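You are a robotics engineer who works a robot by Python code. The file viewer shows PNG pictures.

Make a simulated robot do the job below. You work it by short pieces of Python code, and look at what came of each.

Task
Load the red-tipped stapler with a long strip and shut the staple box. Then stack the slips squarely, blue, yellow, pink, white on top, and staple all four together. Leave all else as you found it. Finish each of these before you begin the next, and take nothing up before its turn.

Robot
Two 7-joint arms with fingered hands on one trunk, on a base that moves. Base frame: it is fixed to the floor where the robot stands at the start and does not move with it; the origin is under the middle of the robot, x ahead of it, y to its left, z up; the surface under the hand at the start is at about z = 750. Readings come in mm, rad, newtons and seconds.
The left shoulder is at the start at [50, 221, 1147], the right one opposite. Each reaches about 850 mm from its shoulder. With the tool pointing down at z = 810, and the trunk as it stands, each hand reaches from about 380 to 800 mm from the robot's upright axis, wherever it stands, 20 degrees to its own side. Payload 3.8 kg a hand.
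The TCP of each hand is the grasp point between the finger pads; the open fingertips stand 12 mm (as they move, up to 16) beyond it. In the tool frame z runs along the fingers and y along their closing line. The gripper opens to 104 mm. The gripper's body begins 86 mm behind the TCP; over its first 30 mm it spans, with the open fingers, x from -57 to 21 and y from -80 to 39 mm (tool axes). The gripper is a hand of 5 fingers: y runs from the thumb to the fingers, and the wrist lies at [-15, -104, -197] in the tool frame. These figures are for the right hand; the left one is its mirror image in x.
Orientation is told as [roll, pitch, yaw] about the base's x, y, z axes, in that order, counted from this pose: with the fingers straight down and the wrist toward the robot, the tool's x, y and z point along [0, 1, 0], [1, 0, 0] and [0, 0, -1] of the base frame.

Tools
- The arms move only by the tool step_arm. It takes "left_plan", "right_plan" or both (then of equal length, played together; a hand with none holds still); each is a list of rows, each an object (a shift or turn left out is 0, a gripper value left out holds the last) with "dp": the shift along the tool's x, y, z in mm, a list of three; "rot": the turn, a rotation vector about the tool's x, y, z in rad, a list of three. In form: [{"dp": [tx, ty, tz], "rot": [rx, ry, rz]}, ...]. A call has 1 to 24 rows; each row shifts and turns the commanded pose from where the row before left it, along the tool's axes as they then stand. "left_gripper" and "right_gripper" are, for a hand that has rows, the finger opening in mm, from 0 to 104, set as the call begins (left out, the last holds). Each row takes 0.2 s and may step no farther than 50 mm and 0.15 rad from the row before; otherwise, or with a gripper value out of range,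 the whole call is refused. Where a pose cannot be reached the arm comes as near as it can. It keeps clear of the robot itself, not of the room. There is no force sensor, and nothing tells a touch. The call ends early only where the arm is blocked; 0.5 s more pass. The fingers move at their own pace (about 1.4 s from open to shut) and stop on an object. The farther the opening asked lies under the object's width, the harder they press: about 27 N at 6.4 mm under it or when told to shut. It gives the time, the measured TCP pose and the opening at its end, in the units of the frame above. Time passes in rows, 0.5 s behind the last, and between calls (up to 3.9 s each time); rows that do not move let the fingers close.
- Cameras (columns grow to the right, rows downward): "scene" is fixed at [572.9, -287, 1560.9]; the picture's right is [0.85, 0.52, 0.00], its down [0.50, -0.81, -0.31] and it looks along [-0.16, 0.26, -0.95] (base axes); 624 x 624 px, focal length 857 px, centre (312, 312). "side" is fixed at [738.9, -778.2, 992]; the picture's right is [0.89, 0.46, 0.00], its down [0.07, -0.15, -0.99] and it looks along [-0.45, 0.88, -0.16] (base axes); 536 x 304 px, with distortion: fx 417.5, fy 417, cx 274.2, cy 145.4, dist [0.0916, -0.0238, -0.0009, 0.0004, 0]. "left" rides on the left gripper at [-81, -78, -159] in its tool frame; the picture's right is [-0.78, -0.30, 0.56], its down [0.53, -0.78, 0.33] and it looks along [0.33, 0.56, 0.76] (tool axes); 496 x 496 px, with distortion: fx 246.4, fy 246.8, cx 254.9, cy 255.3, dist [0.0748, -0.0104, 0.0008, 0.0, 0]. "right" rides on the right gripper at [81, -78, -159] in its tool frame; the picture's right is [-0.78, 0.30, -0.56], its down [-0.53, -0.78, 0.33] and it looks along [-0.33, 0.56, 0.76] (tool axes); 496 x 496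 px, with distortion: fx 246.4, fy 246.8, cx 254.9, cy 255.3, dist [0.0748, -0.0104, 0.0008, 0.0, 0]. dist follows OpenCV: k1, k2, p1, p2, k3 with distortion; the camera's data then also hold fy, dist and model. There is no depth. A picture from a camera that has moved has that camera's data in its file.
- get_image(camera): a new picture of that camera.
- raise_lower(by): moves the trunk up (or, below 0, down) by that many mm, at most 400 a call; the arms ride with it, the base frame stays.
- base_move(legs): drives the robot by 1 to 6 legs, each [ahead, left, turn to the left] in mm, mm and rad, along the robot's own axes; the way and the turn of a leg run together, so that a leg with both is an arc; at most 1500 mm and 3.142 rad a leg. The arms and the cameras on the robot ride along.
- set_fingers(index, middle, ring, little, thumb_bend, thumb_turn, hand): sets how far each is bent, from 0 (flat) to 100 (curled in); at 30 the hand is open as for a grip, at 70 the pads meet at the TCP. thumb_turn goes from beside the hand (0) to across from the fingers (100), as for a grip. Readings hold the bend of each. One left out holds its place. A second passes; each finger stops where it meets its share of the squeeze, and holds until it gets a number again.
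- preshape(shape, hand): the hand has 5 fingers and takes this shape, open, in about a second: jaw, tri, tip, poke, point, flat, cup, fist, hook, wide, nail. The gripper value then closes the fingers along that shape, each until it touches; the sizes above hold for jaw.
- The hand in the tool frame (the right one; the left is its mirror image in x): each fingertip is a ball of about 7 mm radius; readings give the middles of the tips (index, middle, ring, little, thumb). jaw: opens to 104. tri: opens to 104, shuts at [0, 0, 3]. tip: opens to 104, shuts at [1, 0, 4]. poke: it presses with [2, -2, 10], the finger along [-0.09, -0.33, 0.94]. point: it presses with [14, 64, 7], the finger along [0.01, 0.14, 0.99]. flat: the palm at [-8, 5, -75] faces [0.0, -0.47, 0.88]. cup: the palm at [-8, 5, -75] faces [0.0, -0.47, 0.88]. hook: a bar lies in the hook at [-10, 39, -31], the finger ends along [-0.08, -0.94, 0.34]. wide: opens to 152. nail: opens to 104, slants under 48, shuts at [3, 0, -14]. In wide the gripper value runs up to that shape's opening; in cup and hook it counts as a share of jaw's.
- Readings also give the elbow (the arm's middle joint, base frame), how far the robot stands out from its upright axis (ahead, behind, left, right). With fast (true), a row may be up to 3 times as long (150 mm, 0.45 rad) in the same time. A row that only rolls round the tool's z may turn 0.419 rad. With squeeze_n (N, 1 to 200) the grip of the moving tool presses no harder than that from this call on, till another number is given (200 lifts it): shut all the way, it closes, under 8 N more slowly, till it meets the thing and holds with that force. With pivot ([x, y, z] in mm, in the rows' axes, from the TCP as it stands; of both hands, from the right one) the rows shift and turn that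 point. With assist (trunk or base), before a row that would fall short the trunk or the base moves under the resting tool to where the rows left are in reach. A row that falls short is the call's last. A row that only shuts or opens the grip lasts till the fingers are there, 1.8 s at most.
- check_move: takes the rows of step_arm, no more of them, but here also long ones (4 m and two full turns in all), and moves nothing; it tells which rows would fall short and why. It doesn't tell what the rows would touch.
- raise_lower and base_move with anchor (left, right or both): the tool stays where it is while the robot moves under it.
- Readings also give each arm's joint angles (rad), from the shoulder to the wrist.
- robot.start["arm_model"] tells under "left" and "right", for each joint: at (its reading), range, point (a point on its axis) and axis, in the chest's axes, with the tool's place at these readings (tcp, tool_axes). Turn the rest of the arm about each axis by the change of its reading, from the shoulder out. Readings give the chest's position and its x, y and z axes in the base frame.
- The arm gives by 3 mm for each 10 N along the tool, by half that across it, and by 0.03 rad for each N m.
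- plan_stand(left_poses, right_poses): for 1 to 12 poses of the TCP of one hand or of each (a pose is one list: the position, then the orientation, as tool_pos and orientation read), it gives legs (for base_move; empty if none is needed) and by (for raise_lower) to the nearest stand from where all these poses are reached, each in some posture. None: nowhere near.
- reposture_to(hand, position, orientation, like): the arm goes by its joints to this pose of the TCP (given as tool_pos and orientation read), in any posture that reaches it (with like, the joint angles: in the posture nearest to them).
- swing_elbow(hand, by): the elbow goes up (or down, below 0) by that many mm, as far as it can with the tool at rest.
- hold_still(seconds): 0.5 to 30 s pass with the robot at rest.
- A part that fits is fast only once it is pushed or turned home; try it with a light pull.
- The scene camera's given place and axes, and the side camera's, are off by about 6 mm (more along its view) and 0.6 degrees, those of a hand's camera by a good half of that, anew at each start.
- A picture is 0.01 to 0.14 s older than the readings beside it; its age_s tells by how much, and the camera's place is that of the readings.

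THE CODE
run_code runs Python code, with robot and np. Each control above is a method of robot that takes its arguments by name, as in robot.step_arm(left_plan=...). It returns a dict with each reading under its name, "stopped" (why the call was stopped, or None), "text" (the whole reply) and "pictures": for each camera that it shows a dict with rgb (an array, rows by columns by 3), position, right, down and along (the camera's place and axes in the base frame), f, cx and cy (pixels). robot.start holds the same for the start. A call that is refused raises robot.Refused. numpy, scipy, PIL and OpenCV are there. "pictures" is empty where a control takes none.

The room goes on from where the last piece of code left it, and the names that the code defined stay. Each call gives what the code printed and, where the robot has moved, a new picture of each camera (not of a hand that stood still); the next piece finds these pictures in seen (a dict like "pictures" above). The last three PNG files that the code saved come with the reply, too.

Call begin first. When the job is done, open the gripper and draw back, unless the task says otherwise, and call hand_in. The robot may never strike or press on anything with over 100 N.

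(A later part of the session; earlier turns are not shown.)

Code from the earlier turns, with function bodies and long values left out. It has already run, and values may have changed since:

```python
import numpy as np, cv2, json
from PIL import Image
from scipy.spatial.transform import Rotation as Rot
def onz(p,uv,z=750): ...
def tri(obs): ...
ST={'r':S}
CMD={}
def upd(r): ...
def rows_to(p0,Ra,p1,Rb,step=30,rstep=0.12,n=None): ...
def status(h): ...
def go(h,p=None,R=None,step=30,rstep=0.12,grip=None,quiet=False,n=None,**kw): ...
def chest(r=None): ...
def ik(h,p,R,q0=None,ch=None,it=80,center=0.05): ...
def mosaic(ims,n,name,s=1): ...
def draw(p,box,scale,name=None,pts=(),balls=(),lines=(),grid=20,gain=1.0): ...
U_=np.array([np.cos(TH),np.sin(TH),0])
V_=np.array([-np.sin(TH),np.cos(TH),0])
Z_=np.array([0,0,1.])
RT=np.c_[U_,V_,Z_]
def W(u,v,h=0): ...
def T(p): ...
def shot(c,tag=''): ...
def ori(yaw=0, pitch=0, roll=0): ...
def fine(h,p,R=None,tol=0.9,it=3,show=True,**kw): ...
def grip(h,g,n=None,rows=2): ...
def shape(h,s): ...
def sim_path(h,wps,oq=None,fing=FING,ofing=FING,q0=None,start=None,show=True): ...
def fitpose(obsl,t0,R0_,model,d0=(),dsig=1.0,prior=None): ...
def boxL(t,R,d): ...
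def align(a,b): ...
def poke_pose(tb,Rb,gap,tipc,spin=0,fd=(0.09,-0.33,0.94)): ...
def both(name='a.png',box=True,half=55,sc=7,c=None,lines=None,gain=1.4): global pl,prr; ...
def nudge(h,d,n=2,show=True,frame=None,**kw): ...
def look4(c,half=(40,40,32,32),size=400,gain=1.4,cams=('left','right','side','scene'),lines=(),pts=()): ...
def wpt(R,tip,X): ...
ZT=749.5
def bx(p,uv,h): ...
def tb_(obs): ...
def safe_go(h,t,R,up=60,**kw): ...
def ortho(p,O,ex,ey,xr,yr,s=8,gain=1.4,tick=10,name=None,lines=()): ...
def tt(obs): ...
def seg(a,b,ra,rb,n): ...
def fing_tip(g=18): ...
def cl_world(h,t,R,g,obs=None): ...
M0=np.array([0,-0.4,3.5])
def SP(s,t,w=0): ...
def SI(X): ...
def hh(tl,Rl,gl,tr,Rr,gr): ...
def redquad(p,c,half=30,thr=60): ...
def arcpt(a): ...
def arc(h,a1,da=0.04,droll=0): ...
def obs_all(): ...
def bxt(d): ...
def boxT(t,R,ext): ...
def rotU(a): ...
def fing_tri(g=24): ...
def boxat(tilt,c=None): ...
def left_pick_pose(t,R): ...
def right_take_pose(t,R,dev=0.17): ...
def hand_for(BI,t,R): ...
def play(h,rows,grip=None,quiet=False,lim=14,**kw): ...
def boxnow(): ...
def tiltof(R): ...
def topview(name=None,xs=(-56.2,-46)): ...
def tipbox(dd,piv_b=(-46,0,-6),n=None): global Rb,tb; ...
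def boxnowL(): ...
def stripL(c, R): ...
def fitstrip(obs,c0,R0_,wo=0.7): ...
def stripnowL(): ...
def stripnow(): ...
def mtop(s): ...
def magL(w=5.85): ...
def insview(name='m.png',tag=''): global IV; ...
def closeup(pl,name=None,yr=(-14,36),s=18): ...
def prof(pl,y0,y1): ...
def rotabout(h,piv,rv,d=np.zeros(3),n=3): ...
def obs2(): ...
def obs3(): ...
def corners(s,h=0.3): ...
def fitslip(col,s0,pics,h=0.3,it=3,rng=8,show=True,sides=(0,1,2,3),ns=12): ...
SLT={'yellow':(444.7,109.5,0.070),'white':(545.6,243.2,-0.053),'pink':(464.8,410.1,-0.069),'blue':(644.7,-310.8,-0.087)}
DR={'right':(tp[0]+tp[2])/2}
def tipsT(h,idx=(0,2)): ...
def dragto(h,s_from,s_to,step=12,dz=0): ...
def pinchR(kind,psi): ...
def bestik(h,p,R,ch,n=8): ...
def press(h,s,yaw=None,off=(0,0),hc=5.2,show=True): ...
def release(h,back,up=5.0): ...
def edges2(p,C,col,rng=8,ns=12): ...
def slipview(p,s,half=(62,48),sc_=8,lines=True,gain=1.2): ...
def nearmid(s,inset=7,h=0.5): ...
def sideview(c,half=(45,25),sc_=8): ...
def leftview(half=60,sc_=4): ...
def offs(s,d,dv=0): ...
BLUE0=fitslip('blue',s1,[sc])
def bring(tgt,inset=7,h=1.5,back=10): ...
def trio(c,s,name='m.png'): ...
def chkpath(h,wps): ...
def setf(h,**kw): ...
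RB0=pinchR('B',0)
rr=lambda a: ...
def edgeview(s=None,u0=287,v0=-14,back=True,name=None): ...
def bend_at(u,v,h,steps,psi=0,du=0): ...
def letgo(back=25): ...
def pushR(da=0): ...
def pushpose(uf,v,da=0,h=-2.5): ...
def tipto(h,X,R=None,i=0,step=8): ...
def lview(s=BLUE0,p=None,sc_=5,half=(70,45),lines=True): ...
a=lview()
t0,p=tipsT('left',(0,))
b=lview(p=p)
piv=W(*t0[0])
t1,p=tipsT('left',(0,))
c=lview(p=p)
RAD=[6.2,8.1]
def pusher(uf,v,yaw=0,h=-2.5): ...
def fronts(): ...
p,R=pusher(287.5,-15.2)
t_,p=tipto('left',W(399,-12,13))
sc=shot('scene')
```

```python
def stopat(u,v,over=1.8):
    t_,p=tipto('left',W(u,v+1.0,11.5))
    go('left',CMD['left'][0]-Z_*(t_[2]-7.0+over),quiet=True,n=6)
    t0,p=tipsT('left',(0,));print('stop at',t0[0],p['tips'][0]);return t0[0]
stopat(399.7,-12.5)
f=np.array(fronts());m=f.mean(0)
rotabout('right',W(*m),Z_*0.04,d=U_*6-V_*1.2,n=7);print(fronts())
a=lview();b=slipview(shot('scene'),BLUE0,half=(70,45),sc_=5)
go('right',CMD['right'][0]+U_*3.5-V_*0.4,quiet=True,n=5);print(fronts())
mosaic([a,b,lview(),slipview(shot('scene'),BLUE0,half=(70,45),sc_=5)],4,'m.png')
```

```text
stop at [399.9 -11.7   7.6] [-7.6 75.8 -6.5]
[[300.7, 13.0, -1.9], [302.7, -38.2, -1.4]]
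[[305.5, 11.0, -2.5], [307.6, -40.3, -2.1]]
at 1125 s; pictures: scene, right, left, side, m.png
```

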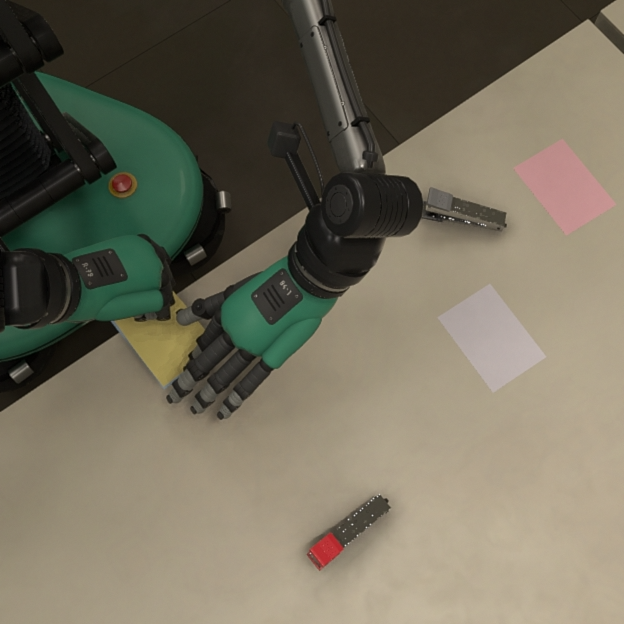

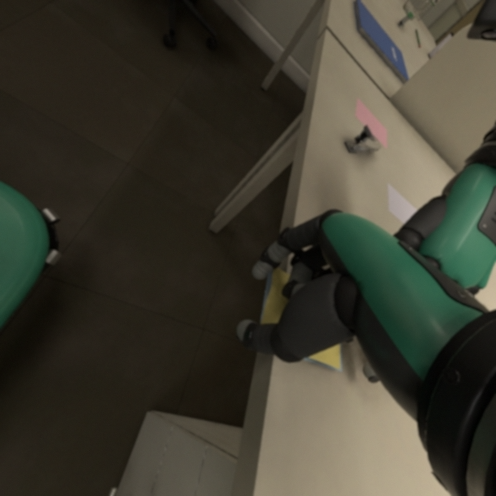

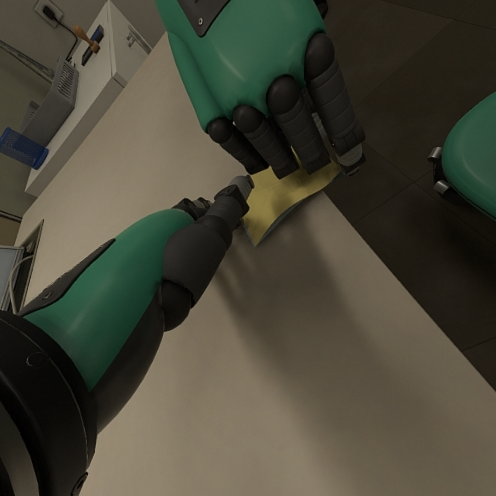

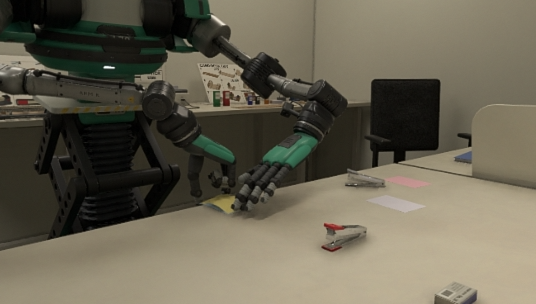

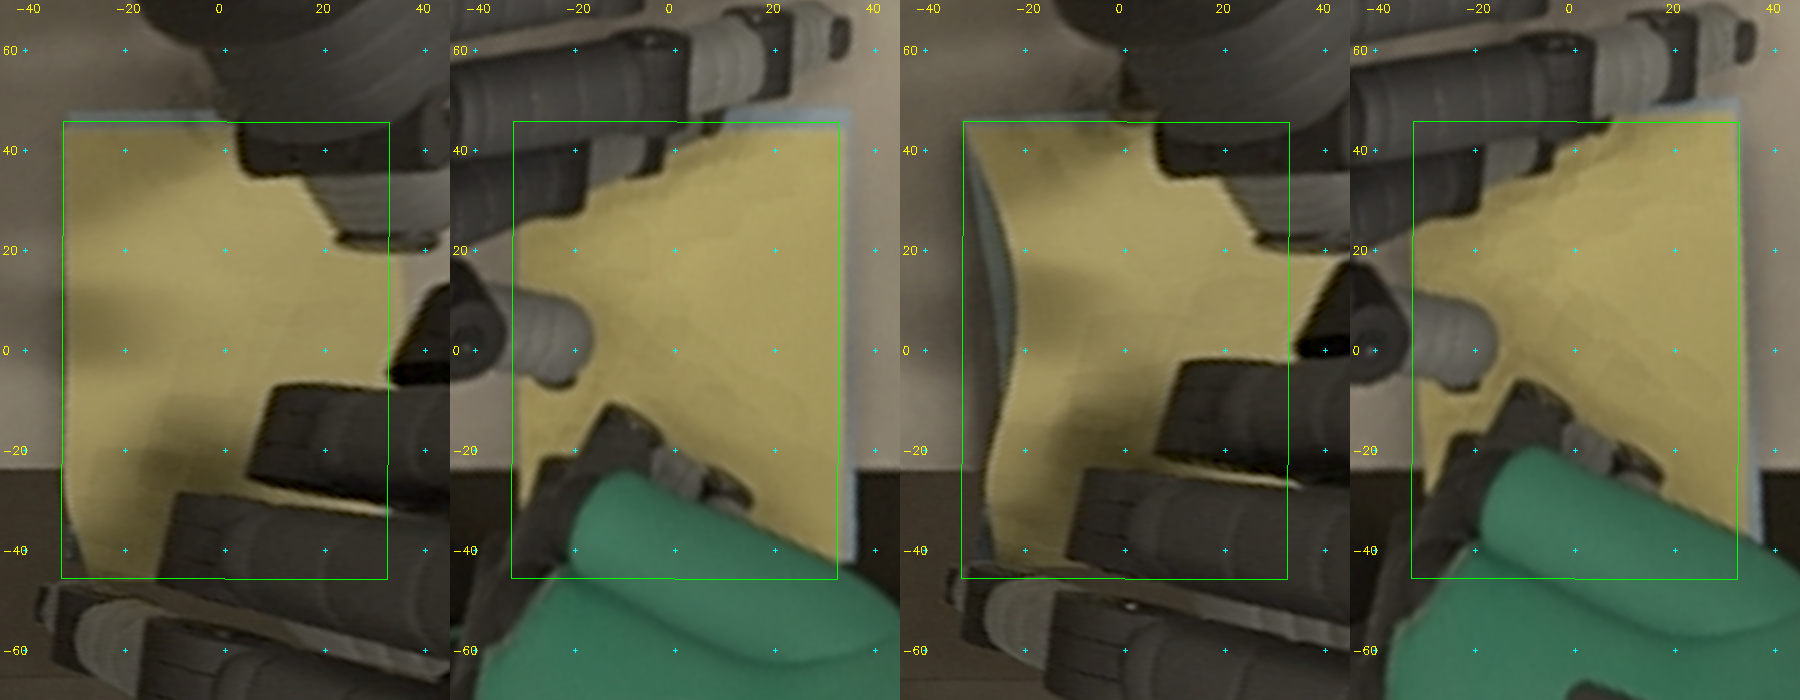

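```python
go('left',CMD['left'][0]+Z_*3.5,quiet=True,n=10)
go('left',CMD['left'][0]+Z_*12,quiet=True,n=3)
a=lview();b=slipview(shot('scene'),BLUE0,half=(70,45),sc_=5)
go('left',CMD['left'][0]+Z_*30+V_*70+U_*15,quiet=True,step=20)
go('right',CMD['right'][0]-U_*8,quiet=True,step=2)
go('right',CMD['right'][0]-U_*45,quiet=True,step=15)
sc=shot('scene')
mosaic([a,b,lview(),slipview(sc,BLUE0,half=(70,45),sc_=5)],4,'m.png')
Image.fromarray(sideview(W(350,-12,0),half=(40,22),sc_=12)).save('a.png')
```

```text
at 1132 s; pictures: scene, right, left, side, m.png, a.png
```

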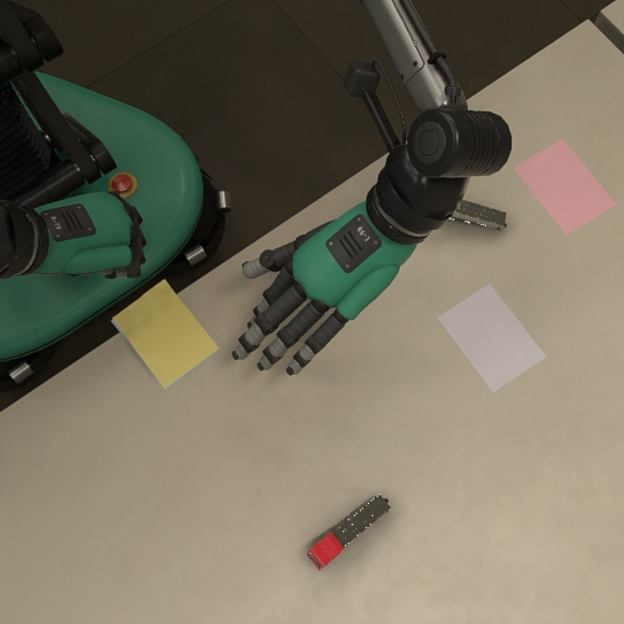

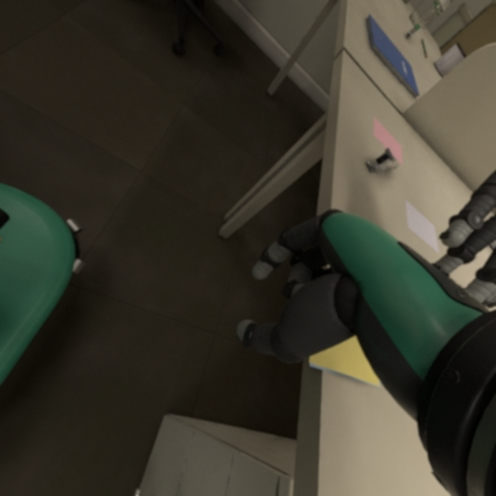

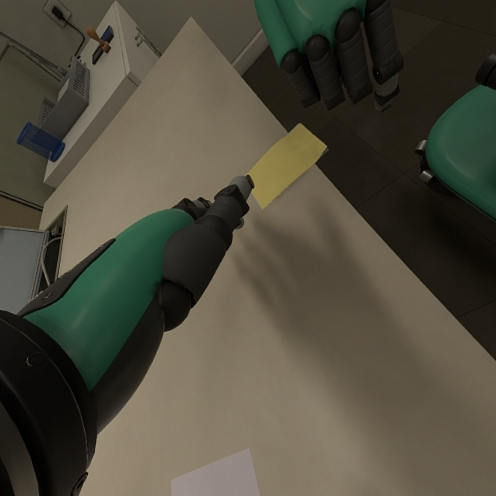

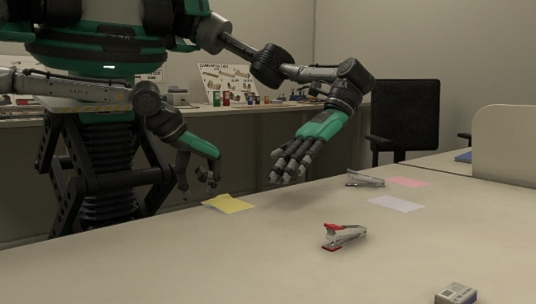

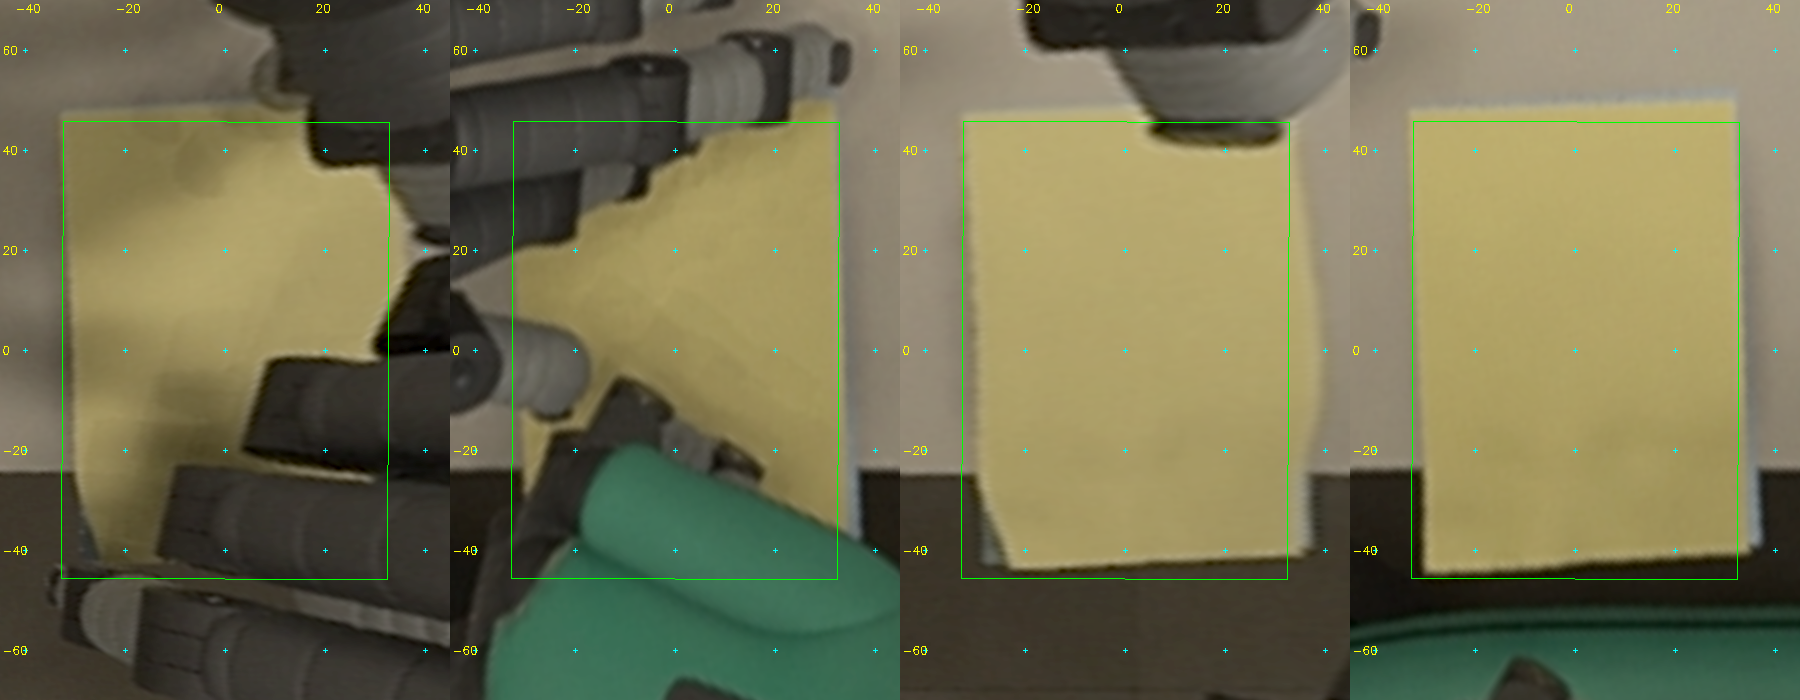

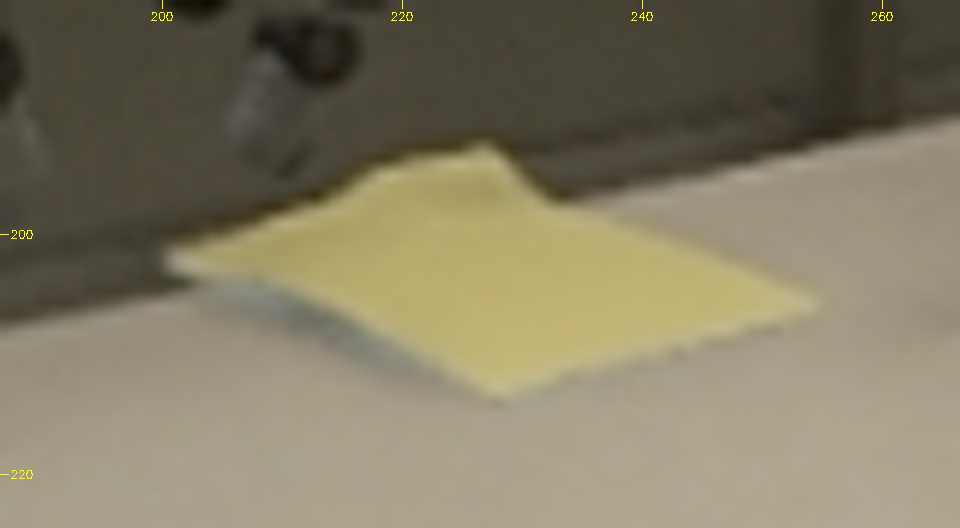

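```python
sY=fitslip('yellow',(352.7,-13,0.03),[sc],rng=3)
sP=fitslip('pink',SLT['pink'],[sc],rng=4)
sd=shot('side')
print('desk corner',T(onz(sc,(588.5,20),ZT)),'partition foot',T(onz(sd,(473,168),ZT)),T(onz(sd,(535,188),ZT)))
go('left',CMD['left'][0]+Z_*60,quiet=True)
tp=setf('left',index=17,middle=3,ring=17.5,little=8);upd(robot.hold_still(seconds=0.7));tp=np.array(ST['r']['left_fingertips']);print(tp.tolist())
DR['left']=(tp[0]+tp[2])/2
Rk=ori(sP[2]);pk=wpt(Rk,DR['left'],W(sP[0],sP[1],7))
wps=[(W(400,270,130),ori(-0.8)),(pk+Z_*100,Rk),(pk,Rk),(pk-U_*120,ori(0)),(pk-U_*120+Z_*100,ori(0))]
chkpath('left',wps);q,res=sim_path('left',wps)
```

```text
yellow u 351.7 v -13.0 yaw 0.0542 n [12, 12, 13, 16] side res [-0.49, -0.32, -0.34, -0.43] rms 0.58
pink u 465.1 v 409.4 yaw -0.0692 n [12, 12, 12, 12] side res [-0.02, -0.1, -0.02, -0.09] rms 0.11
desk corner [327.503 568.065   0.   ] partition foot [496.24  667.152   0.   ] [667.974 573.928   0.   ]
[[-8.4, 77.5, -7.7], [10.7, 101.8, -14.9], [28.3, 77.0, -7.4], [53.0, 73.2, -32.8], [-39.7, 56.3, -46.7]]
12 every row is in reach
left fingertips at the last pose, as now bent (base frame): [[469.0, 235.0, 855.0], [499.0, 243.0, 863.0], [483.0, 269.0, 855.0], [488.0, 293.0, 881.0], [438.0, 213.0, 895.0]]
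  leg: ikerr 0.0 0.000 margin 0.54 clear 162 h 96 [ 0.89  1.03 -0.65  1.51  1.51 -1.16 -0.59]
  leg: ikerr 0.0 0.000 margin 0.91 clear 281 h 87 [ 0.66  1.28 -0.6   1.56  1.25 -0.87  0.1 ]
  leg: ikerr 0.0 0.000 margin 0.98 clear 292 h -13 [ 0.57  1.13 -0.65  1.4   1.18 -0.7   0.03]
  leg: ikerr 0.0 0.000 margin 0.67 clear 286 h -13 [ 0.15  1.64 -0.68  1.84  0.89 -0.33  0.75]
  leg: ikerr 0.0 0.000 margin 0.51 clear 300 h 12 [ 0.23  1.95 -0.67  2.    1.28 -0.31  0.61]
at 1135 s; pictures: scene, left, side
```

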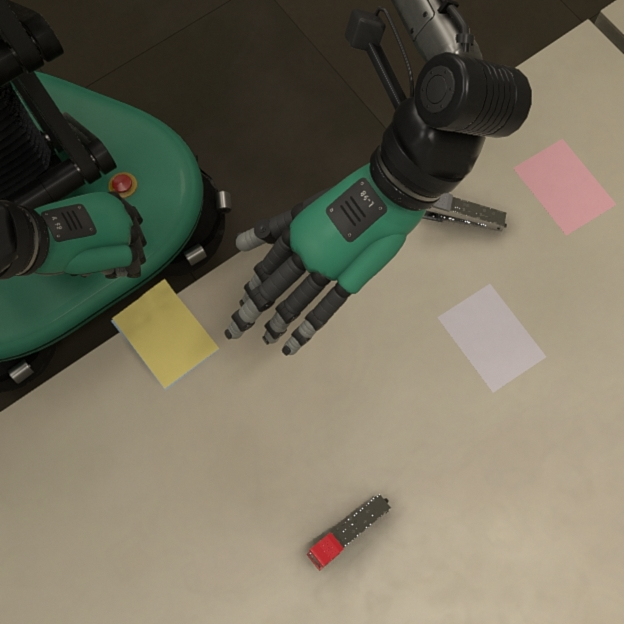

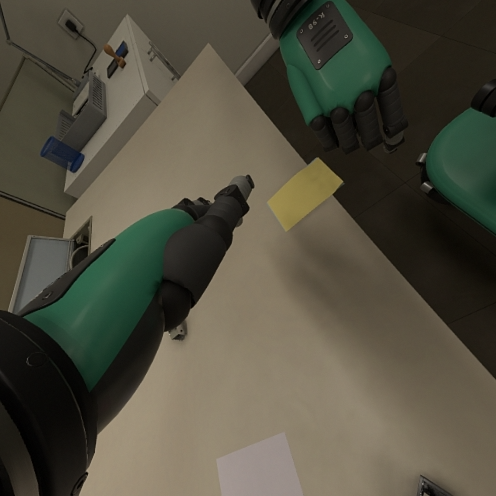

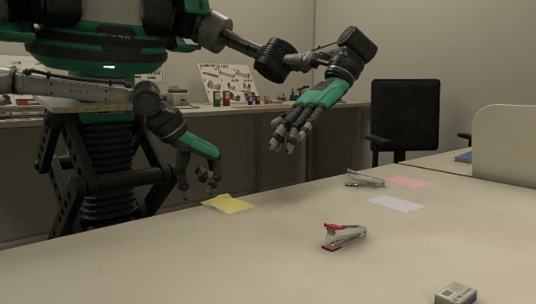

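```python
go('left',*wps[0],quiet=True,step=25,rstep=0.11);go('left',pk+Z_*70,Rk,quiet=True,step=25,rstep=0.11)
p=press('left',sP,hc=5.6)
mid=np.array([400,407,-0.03])
dragto('left',sP,mid,step=10)
sc=shot('scene');lf=shot('left');print(tipsT('left')[0].tolist(),lf['tips'][[0,2]].tolist())
mosaic([slipview(sc,mid,half=(70,55),sc_=5),lview(mid,lf,half=(70,55))],2,'m.png')
```

```text
pressed [[465.3, 391.9, 7.0], [466.9, 429.4, 7.8]] [[-8.1, 78.7, -7.3], [29.4, 77.6, -8.2]]
[[402.8, 390.0, 7.6], [402.8, 428.1, 7.0]] [[-8.9, 80.3, -9.3], [29.1, 79.1, -8.7]]
at 1144 s; pictures: scene, left, side, m.png
```

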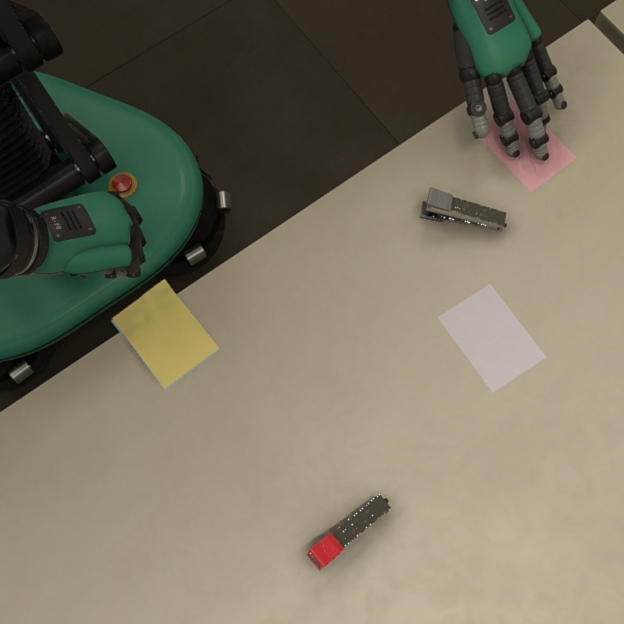

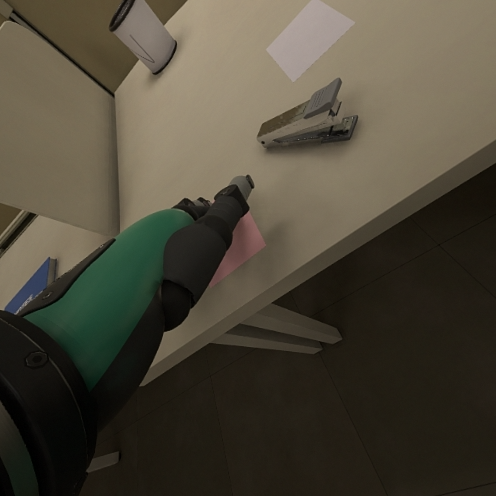

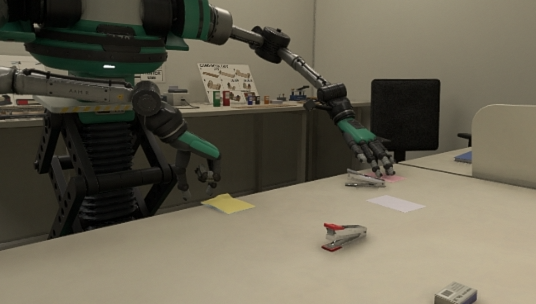

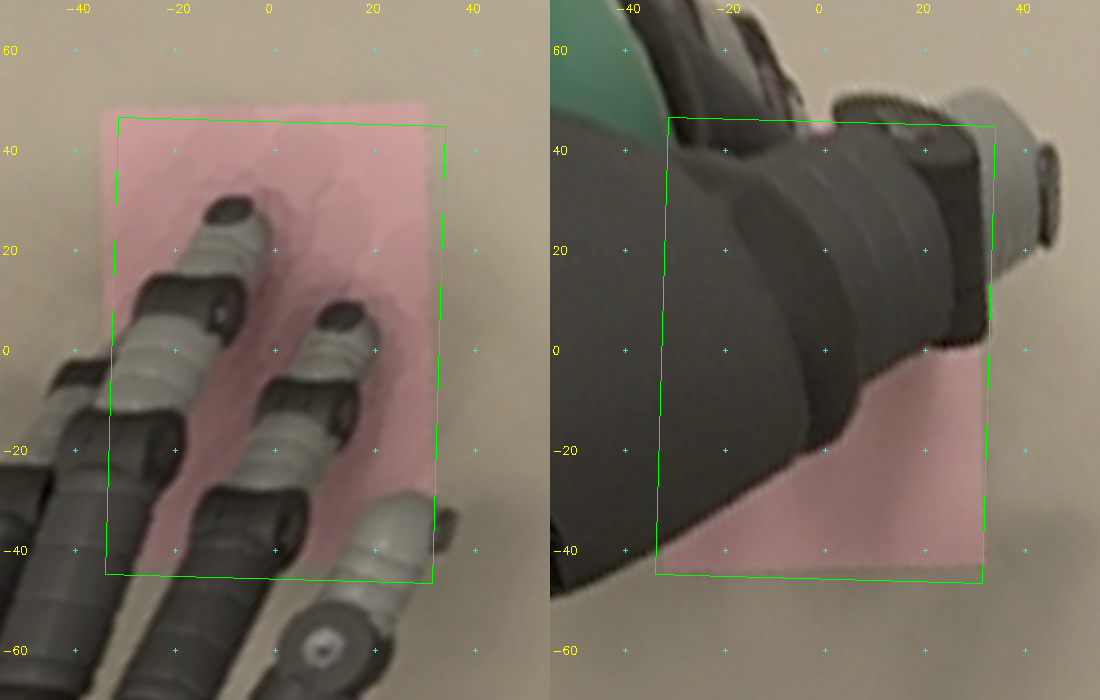

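```python
s_=np.array([403.3,408.8,0.005])
dragto('left',s_,np.array([344.5,406,0.0]),step=8)
sc=shot('scene');a=slipview(sc,(347,406,0),half=(70,55),sc_=5);print(tipsT('left')[0].tolist(),ST['r']['left_fingertips'])
go('left',CMD['left'][0]+U_*4.5,quiet=True,n=4)
release('left',-U_*1.2)
go('left',CMD['left'][0]+Z_*50,quiet=True)
go('left',CMD['left'][0]+Z_*50-V_*110,quiet=True)
sc=shot('scene');sP=fitslip('pink',(347,406,0),[sc],rng=8)
mosaic([a,slipview(sc,sP,half=(70,55),sc_=5)],2,'m.png')
```

```text
[[342.3, 386.4, 7.0], [342.3, 423.2, 7.5]] [[-7.7, 80.3, -8.2], [10.7, 101.8, -14.9], [29.1, 79.1, -8.7], [53.0, 73.2, -32.8], [-39.7, 56.3, -46.7]]
eased [[345.9, 386.0, 6.6], [345.8, 422.6, 7.7]] [[-7.9, 79.2, -7.4], [28.7, 77.8, -8.6]]
pink u 347.7 v 409.4 yaw -0.1972 n [11, 0, 11, 0] side res [0.18, None, 0.11, None] rms 0.29
at 1155 s; pictures: scene, left, side, m.png
```

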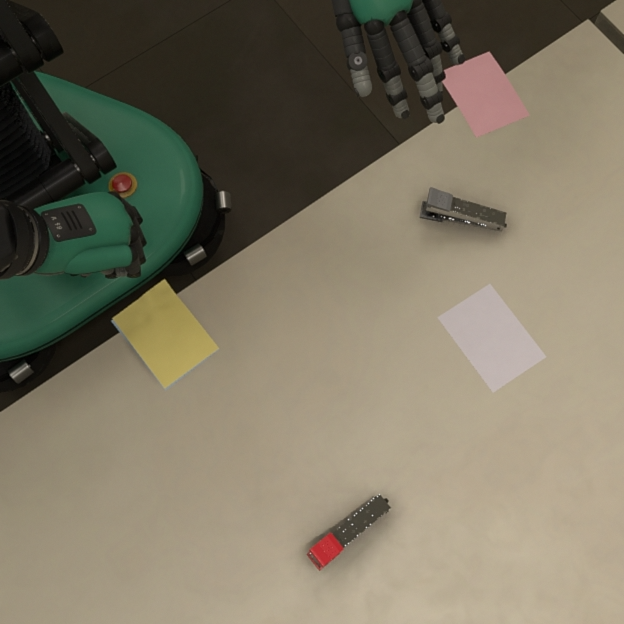

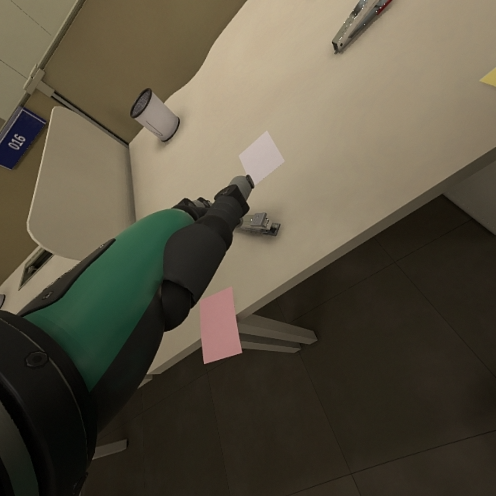

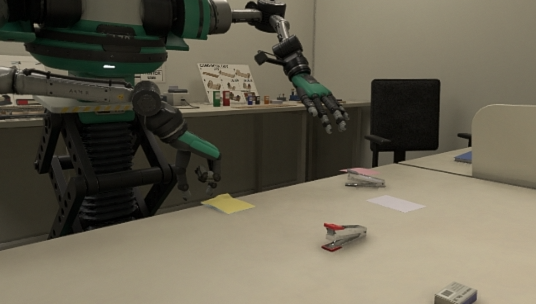

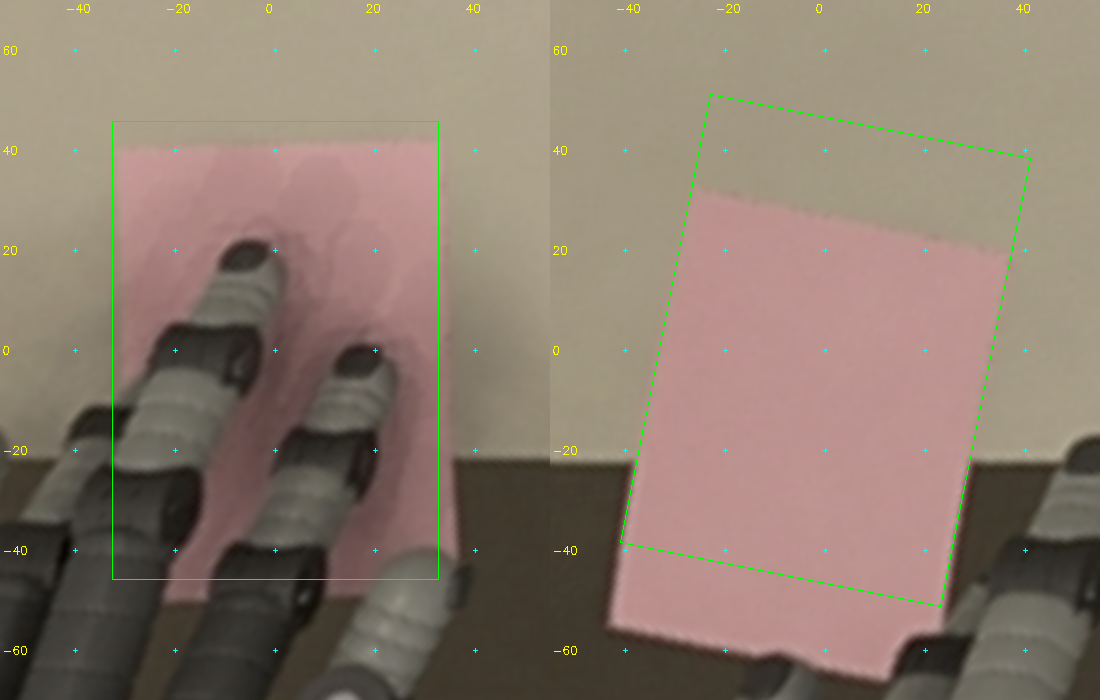

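```python
sc=shot('scene');sP=fitslip('pink',(329,413,-0.197),[sc],rng=4,sides=(0,1,2))
lf=shot('left')
for a in ((232,287.5),(199.5,300),(204.5,363.5),(242,352.5)): print(T(onz(lf,a,ZT)).round(1))
mosaic([slipview(sc,sP,half=(70,55),sc_=5),draw(lf,(170,270,280,380),6,gain=1.4),sideview(W(330,410,0),half=(30,20),sc_=9)],3,'m.png')
RBp=pinchR('B',sP[2]);pp=wpt(RBp,M0,nearmid(sP,8,-3))
print(T(pp),bestik('left',pp,RBp,chest()),ik('left',pp,RBp,np.array([0.43,0.8,-1.17,2.02,-0.37,-1.11,-1.7])),ik('left',W(330,330,180),RB0,np.array([0.43,0.8,-1.17,2.02,-0.37,-1.11,-1.7])))
status('left')
```

```text
pink u 328.8 v 413.0 yaw -0.1928 n [12, 12, 13, 0] side res [0.01, 0.0, 0.1, None] rms 0.31
[364.5 372.7   0. ]
[380.6 435.3   0. ]
[290.2 449.7   0. ]
[276.7 387.3   0. ]
[288.325 420.939  -3.4  ] (np.float64(0.8124726918159542), array([ 0.153,  1.543, -0.967,  1.701, -1.635, -0.29 , -0.12 ])) (array([ 0.154,  1.543, -0.968,  1.701, -1.635, -0.291, -0.12 ]), np.float64(1.3923737144427707e-13), np.float64(4.3726357109871327e-16), np.float64(0.8124729394604591)) (array([ 0.184,  1.886, -0.597,  2.303,  0.132, -0.531, -1.43 ]), np.float64(1.2710574864626038e-13), np.float64(5.285671301330908e-16), np.float64(0.20989065272632823))
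left t 1154.9 pos [358.4 161.5 861.4] ori [ 0.    -0.001 -0.428] err [ 1.835 -1.206 -1.15 ] [-0.    -0.001  0.   ] gap 40.9 q [ 0.39  1.72 -0.61  2.26  0.9  -0.72  0.94] stop None
at 1155 s; pictures: m.png
```

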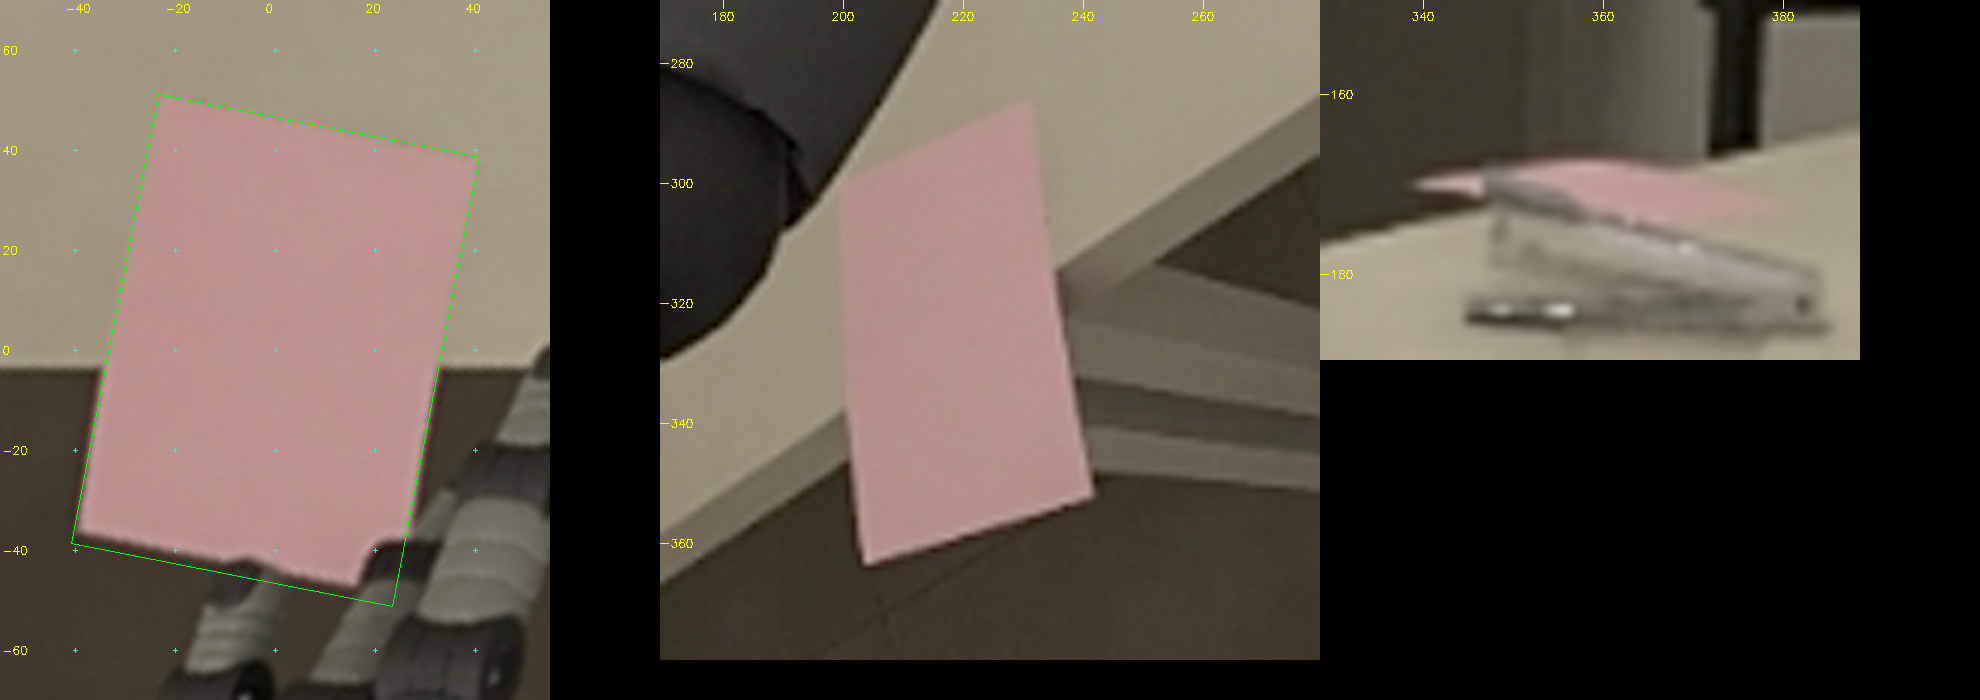

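```python
def chkpath(h,wps,must=True):
    p0,Ra=CMD[h];rows=[]
    for p,R in wps: rows+=rows_to(p0,Ra,np.array(p,float),R,60,0.3);p0,Ra=p,R
    t=robot.check_move(**{h+'_plan':rows[:24]})['text'];print(len(rows),t.split('\n')[0][:400])
    if must: assert 'every row is in reach' in t
RMID=Rot.from_rotvec(-U_*np.pi/2).as_matrix()@RB0
wps=[(W(380,260,170),ori(-0.7)),(W(420,240,190),ori(-1.4)),(W(400,250,190),RMID),(W(370,280,160),RB0),(W(250,400,70),pinchR('B',-0.1))]
chkpath('left',wps);sim_path('left',wps)
go('left',*wps[0],quiet=True,step=25,rstep=0.11)
shape('left','tip');grip('left',30,200,rows=4)
for p,R in wps[1:]: go('left',p,R,quiet=True,step=25,rstep=0.11)
status('left')
grip('left',6,rows=3);r=grip('left',0,4,rows=6);a=leftview(45,6)
grip('left',22,200,rows=4)
sc=shot('scene');fitslip('pink',sP,[sc],rng=4,sides=(0,1,2));mosaic([a,slipview(sc,sP,half=(70,55),sc_=4)],2,'m.png')
```

```text
22 every row is in reach
  leg: ikerr 0.0 0.000 margin 0.35 clear 245 h 112 [ 0.81  1.07 -0.51  1.69  1.42 -1.21 -0.37]
  leg: ikerr 0.0 0.000 margin 0.39 clear 255 h 162 [ 1.23  0.75 -0.71  1.11  1.62 -1.62 -1.18]
  leg: ikerr 0.0 0.000 margin 0.25 clear 216 h 82 [ 0.01  0.48  0.25  1.88  1.8  -0.76 -2.75]
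  leg: ikerr 0.0 0.000 margin 0.26 clear 209 h 83 [ 0.1   1.33 -0.34  2.22  0.37 -0.81 -2.06]
  leg: ikerr 0.0 0.000 margin 0.28 clear 221 h 19 [ 0.29  1.84 -1.16  2.09 -1.08 -0.43 -0.52]
left gap 27.2 tips [[0.4, 21.5, 3.9], [9.5, -4.0, -47.2], [24.9, -7.3, -55.5], [35.8, -7.6, -61.9], [0.0, -22.2, 3.3]] bend [58.0, 93.0, 95.0, 96.0, 59.0, 100.0]
left t 1170.9 pos [383.2 274.2 819.5] ori [0.218 1.566 2.864] err [-1.052  0.612  0.   ] [ 0.001  0.005 -0.002] gap 27.2 q [-1.14  1.05  0.64  2.09  0.68 -0.18 -2.71] stop None
left gap 5.5 tips [[-1.1, 9.1, 3.8], [9.5, -4.0, -47.2], [25.6, -7.5, -55.7], [35.8, -7.6, -61.9], [-0.4, -10.4, 2.5]] bend [68.0, 93.0, 95.0, 96.0, 68.0, 100.0]
left gap 0.0 tips [[-0.9, 6.6, 4.5], [8.4, -4.0, -54.2], [25.7, -6.5, -61.3], [36.4, -6.7, -66.7], [-0.2, -5.3, 2.9]] bend [67.0, 97.0, 99.0, 100.0, 70.0, 100.0]
left gap 22.4 tips [[0.1, 17.7, 4.0], [8.6, -4.1, -47.7], [25.2, -7.0, -56.4], [36.3, -8.4, -61.9], [0.3, -17.7, 3.1]] bend [61.0, 93.0, 95.0, 96.0, 62.0, 100.0]
pink u 328.8 v 413.0 yaw -0.1893 n [14, 12, 14, 0] side res [0.16, 0.1, 0.19, None] rms 0.41
at 1176 s; pictures: scene, left, side, m.png
```

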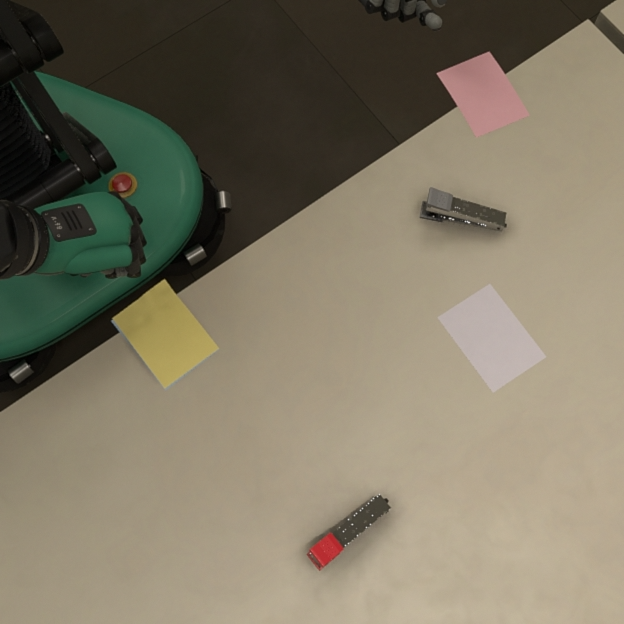

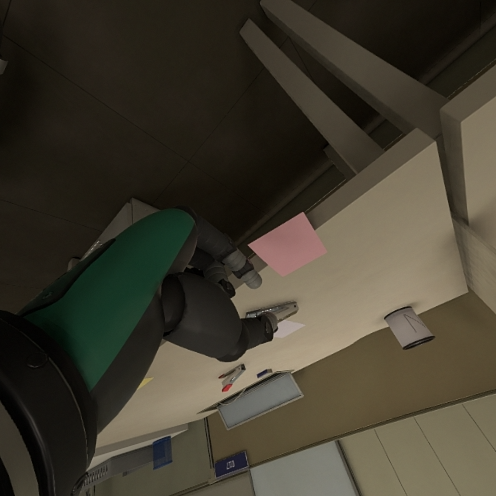

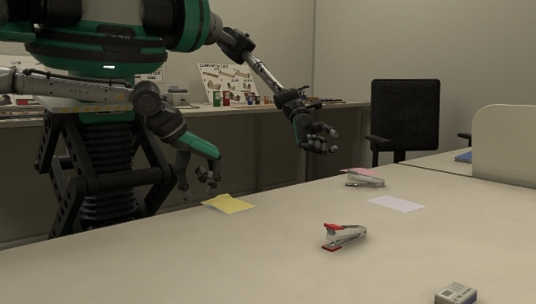

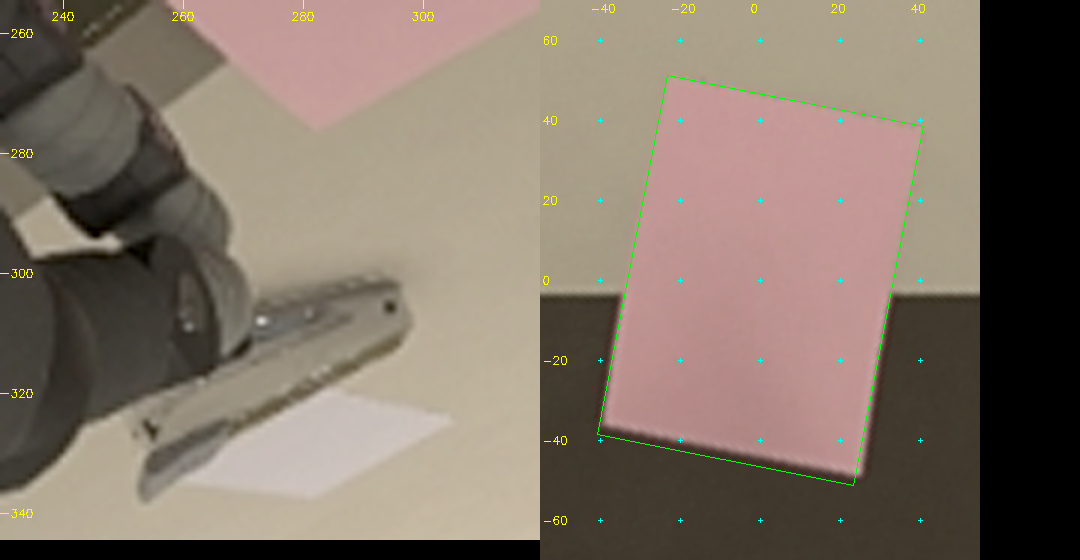

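```python
lf=shot('left')
def cornerpix(p,col,guess,h=8):
    return guess
mosaic([draw(lf,(235,200,335,285),7,gain=1.3),draw(sc,(428,42,508,110),8,gain=1.3)],2,'m.png')
XL,e=tri([(lf,(303.3,211.7)),(sc,(489.3,51.8))]);XR,e2=tri([(lf,(247.3,244.8)),(sc,(436.6,73.3))]);print(T(XL),e,T(XR),e2)
RBp=pinchR('B',sP[2]);pp=wpt(RBp,M0,nearmid(sP,8,-4))
def pitchup(R,a): return Rot.from_rotvec(R[:,0]*a*np.sign(np.cross(R[:,0],R[:,2])[2])).as_matrix()@R
print(RT.T@pitchup(RB0,0.2))
wps=[(pp-RBp[:,2]*40,RBp),(pp,RBp),(pp+Z_*55,pitchup(RB0,0.15)),(W(296,200,55),pitchup(RB0,0.15)),(W(296,-12,45),pitchup(RB0,0.15)),(W(296,-12,2),RB0)]
chkpath('left',wps,False);sim_path('left',wps)
```

```text
[292.69  454.454  -2.683] [0.5, 0.5] [279.026 390.903  -4.099] [0.4, 0.4]
[[ 0.     0.199  0.98 ]
 [-1.    -0.    -0.   ]
 [ 0.    -0.98   0.199]]
13 every row is in reach
  leg: ikerr 4.8 0.009 margin 0.03 clear 327 h -55 [-0.92  1.19  0.29  1.76  0.25  0.11 -2.32]
  leg: ikerr 0.0 0.000 margin 0.36 clear 345 h -55 [-0.65  1.24  0.07  1.71  0.08  0.06 -2.1 ]
  leg: ikerr 0.0 0.000 margin 0.42 clear 329 h -31 [-0.73  0.99  0.3   1.91 -0.13 -0.13 -2.  ]
  leg: ikerr 0.0 0.000 margin 0.31 clear 109 h -6 [-0.18  0.95 -0.51  2.2  -0.51 -0.8  -1.78]
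  leg: ikerr 0.0 0.000 margin 0.32 clear -27 h -12 [ 0.24  0.4  -1.07  1.96 -0.72 -1.2  -1.87]
  leg: ikerr 0.0 0.000 margin 0.59 clear -12 h -49 [ 0.27  0.39 -1.07  1.89 -0.55 -1.21 -1.9 ]
at 1176 s; pictures: scene, side, m.png
```

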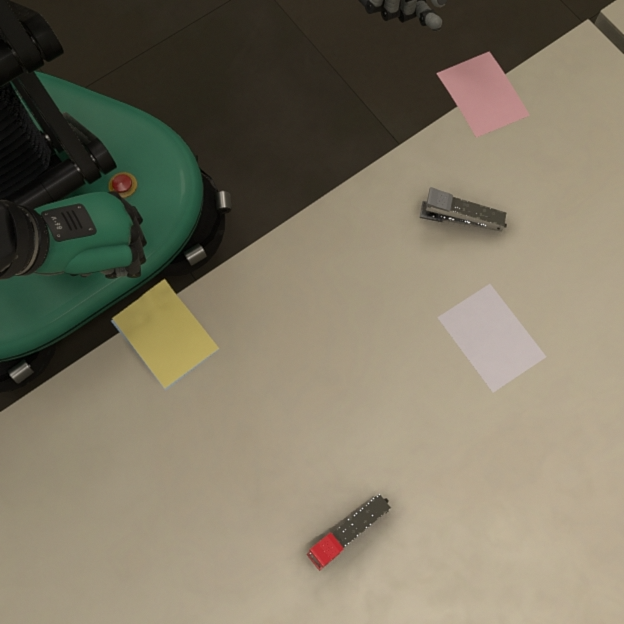

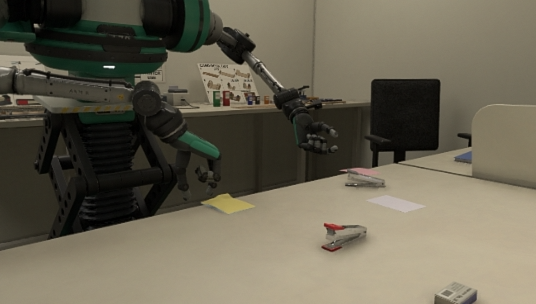

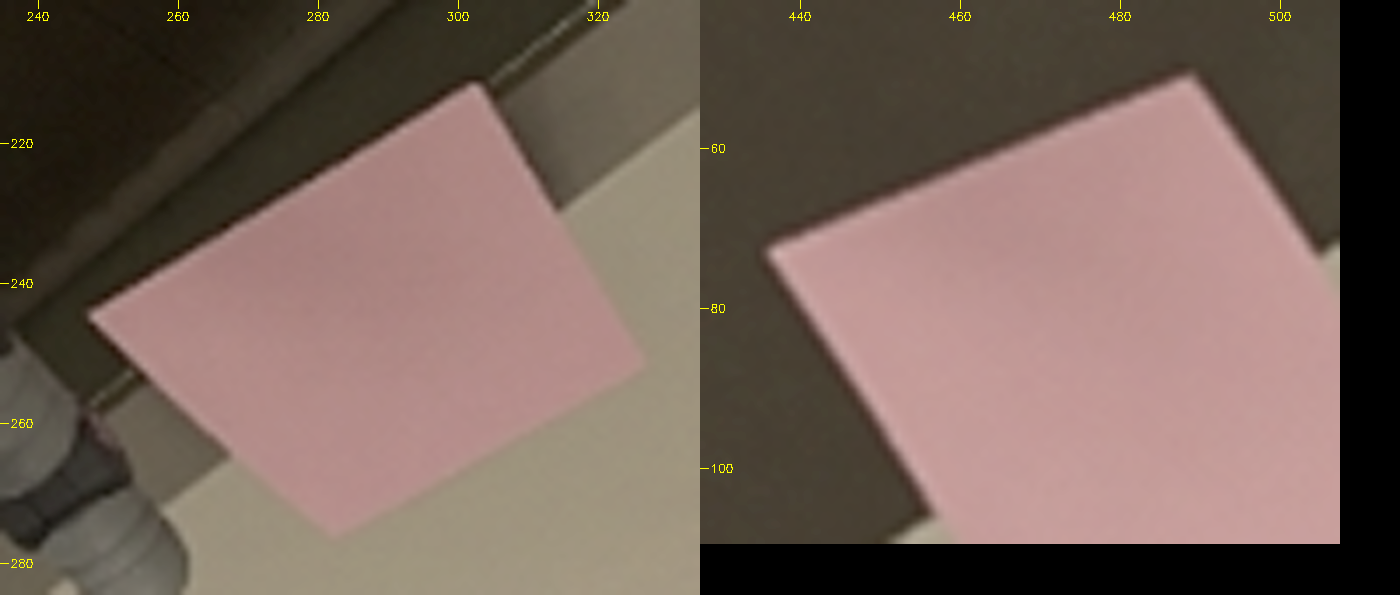

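```python
go('right',W(255,-170,30),quiet=True,step=25)
NP=W(285.9,422.7,-1.5);pp=wpt(RBp,M0,NP+RBp[:,2]*7)
go('left',pp-RBp[:,2]*45+Z_*30,RBp,quiet=True,step=15)
fine('left',pp-RBp[:,2]*28,RBp,step=10)
a=leftview(55,5)
fine('left',pp,RBp,step=4,tol=1.0)
b=leftview(55,5)
sc=shot('scene');mosaic([a,b,slipview(sc,sP,half=(70,55),sc_=4)],3,'m.png');print(tipsT('left',(0,4))[0])
```

```text
STOPPED/SHORT None ['left hand out of reach, approached as far as the arm can: row 3 (row 3: joint 1, 7 at its end (1 is at the shoulder); short by 13.0 mm and 0.017 rad)']
left t 1178.8 pos [386.4 288.1 794. ] ori [-2.072  1.567  0.536] err [ -5.142 -15.65   16.4  ] [ 0.002 -0.003  0.053] gap 22.4 q [-1.16  1.12  0.6   1.98  0.97 -0.05 -3.  ] stop None
Traceback (most recent call last):
  File "code204", line 3, in <module>
    go('left',pp-RBp[:,2]*45+Z_*30,RBp,quiet=True,step=15)
    ~~^^^^^^^^^^^^^^^^^^^^^^^^^^^^^^^^^^^^^^^^^^^^^^^^^^^^
  File "code3", line 44, in go
    return play(h,rows_to(p0,Ra,p,R,step,rstep,n),grip,quiet,**kw)
  File "code65", line 10, in play
    print('STOPPED/SHORT',r['stopped'],[l for l in r['text'].split('\n') if 'reach' in l]); status(h); sync(h); raise RuntimeError('move fell short')
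                                                                                                                ^^^^^^^^^^^^^^^^^^^^^^^^^^^^^^^^^^^^^
RuntimeError: move fell short
at 1179 s; pictures: scene, right, left, side
```

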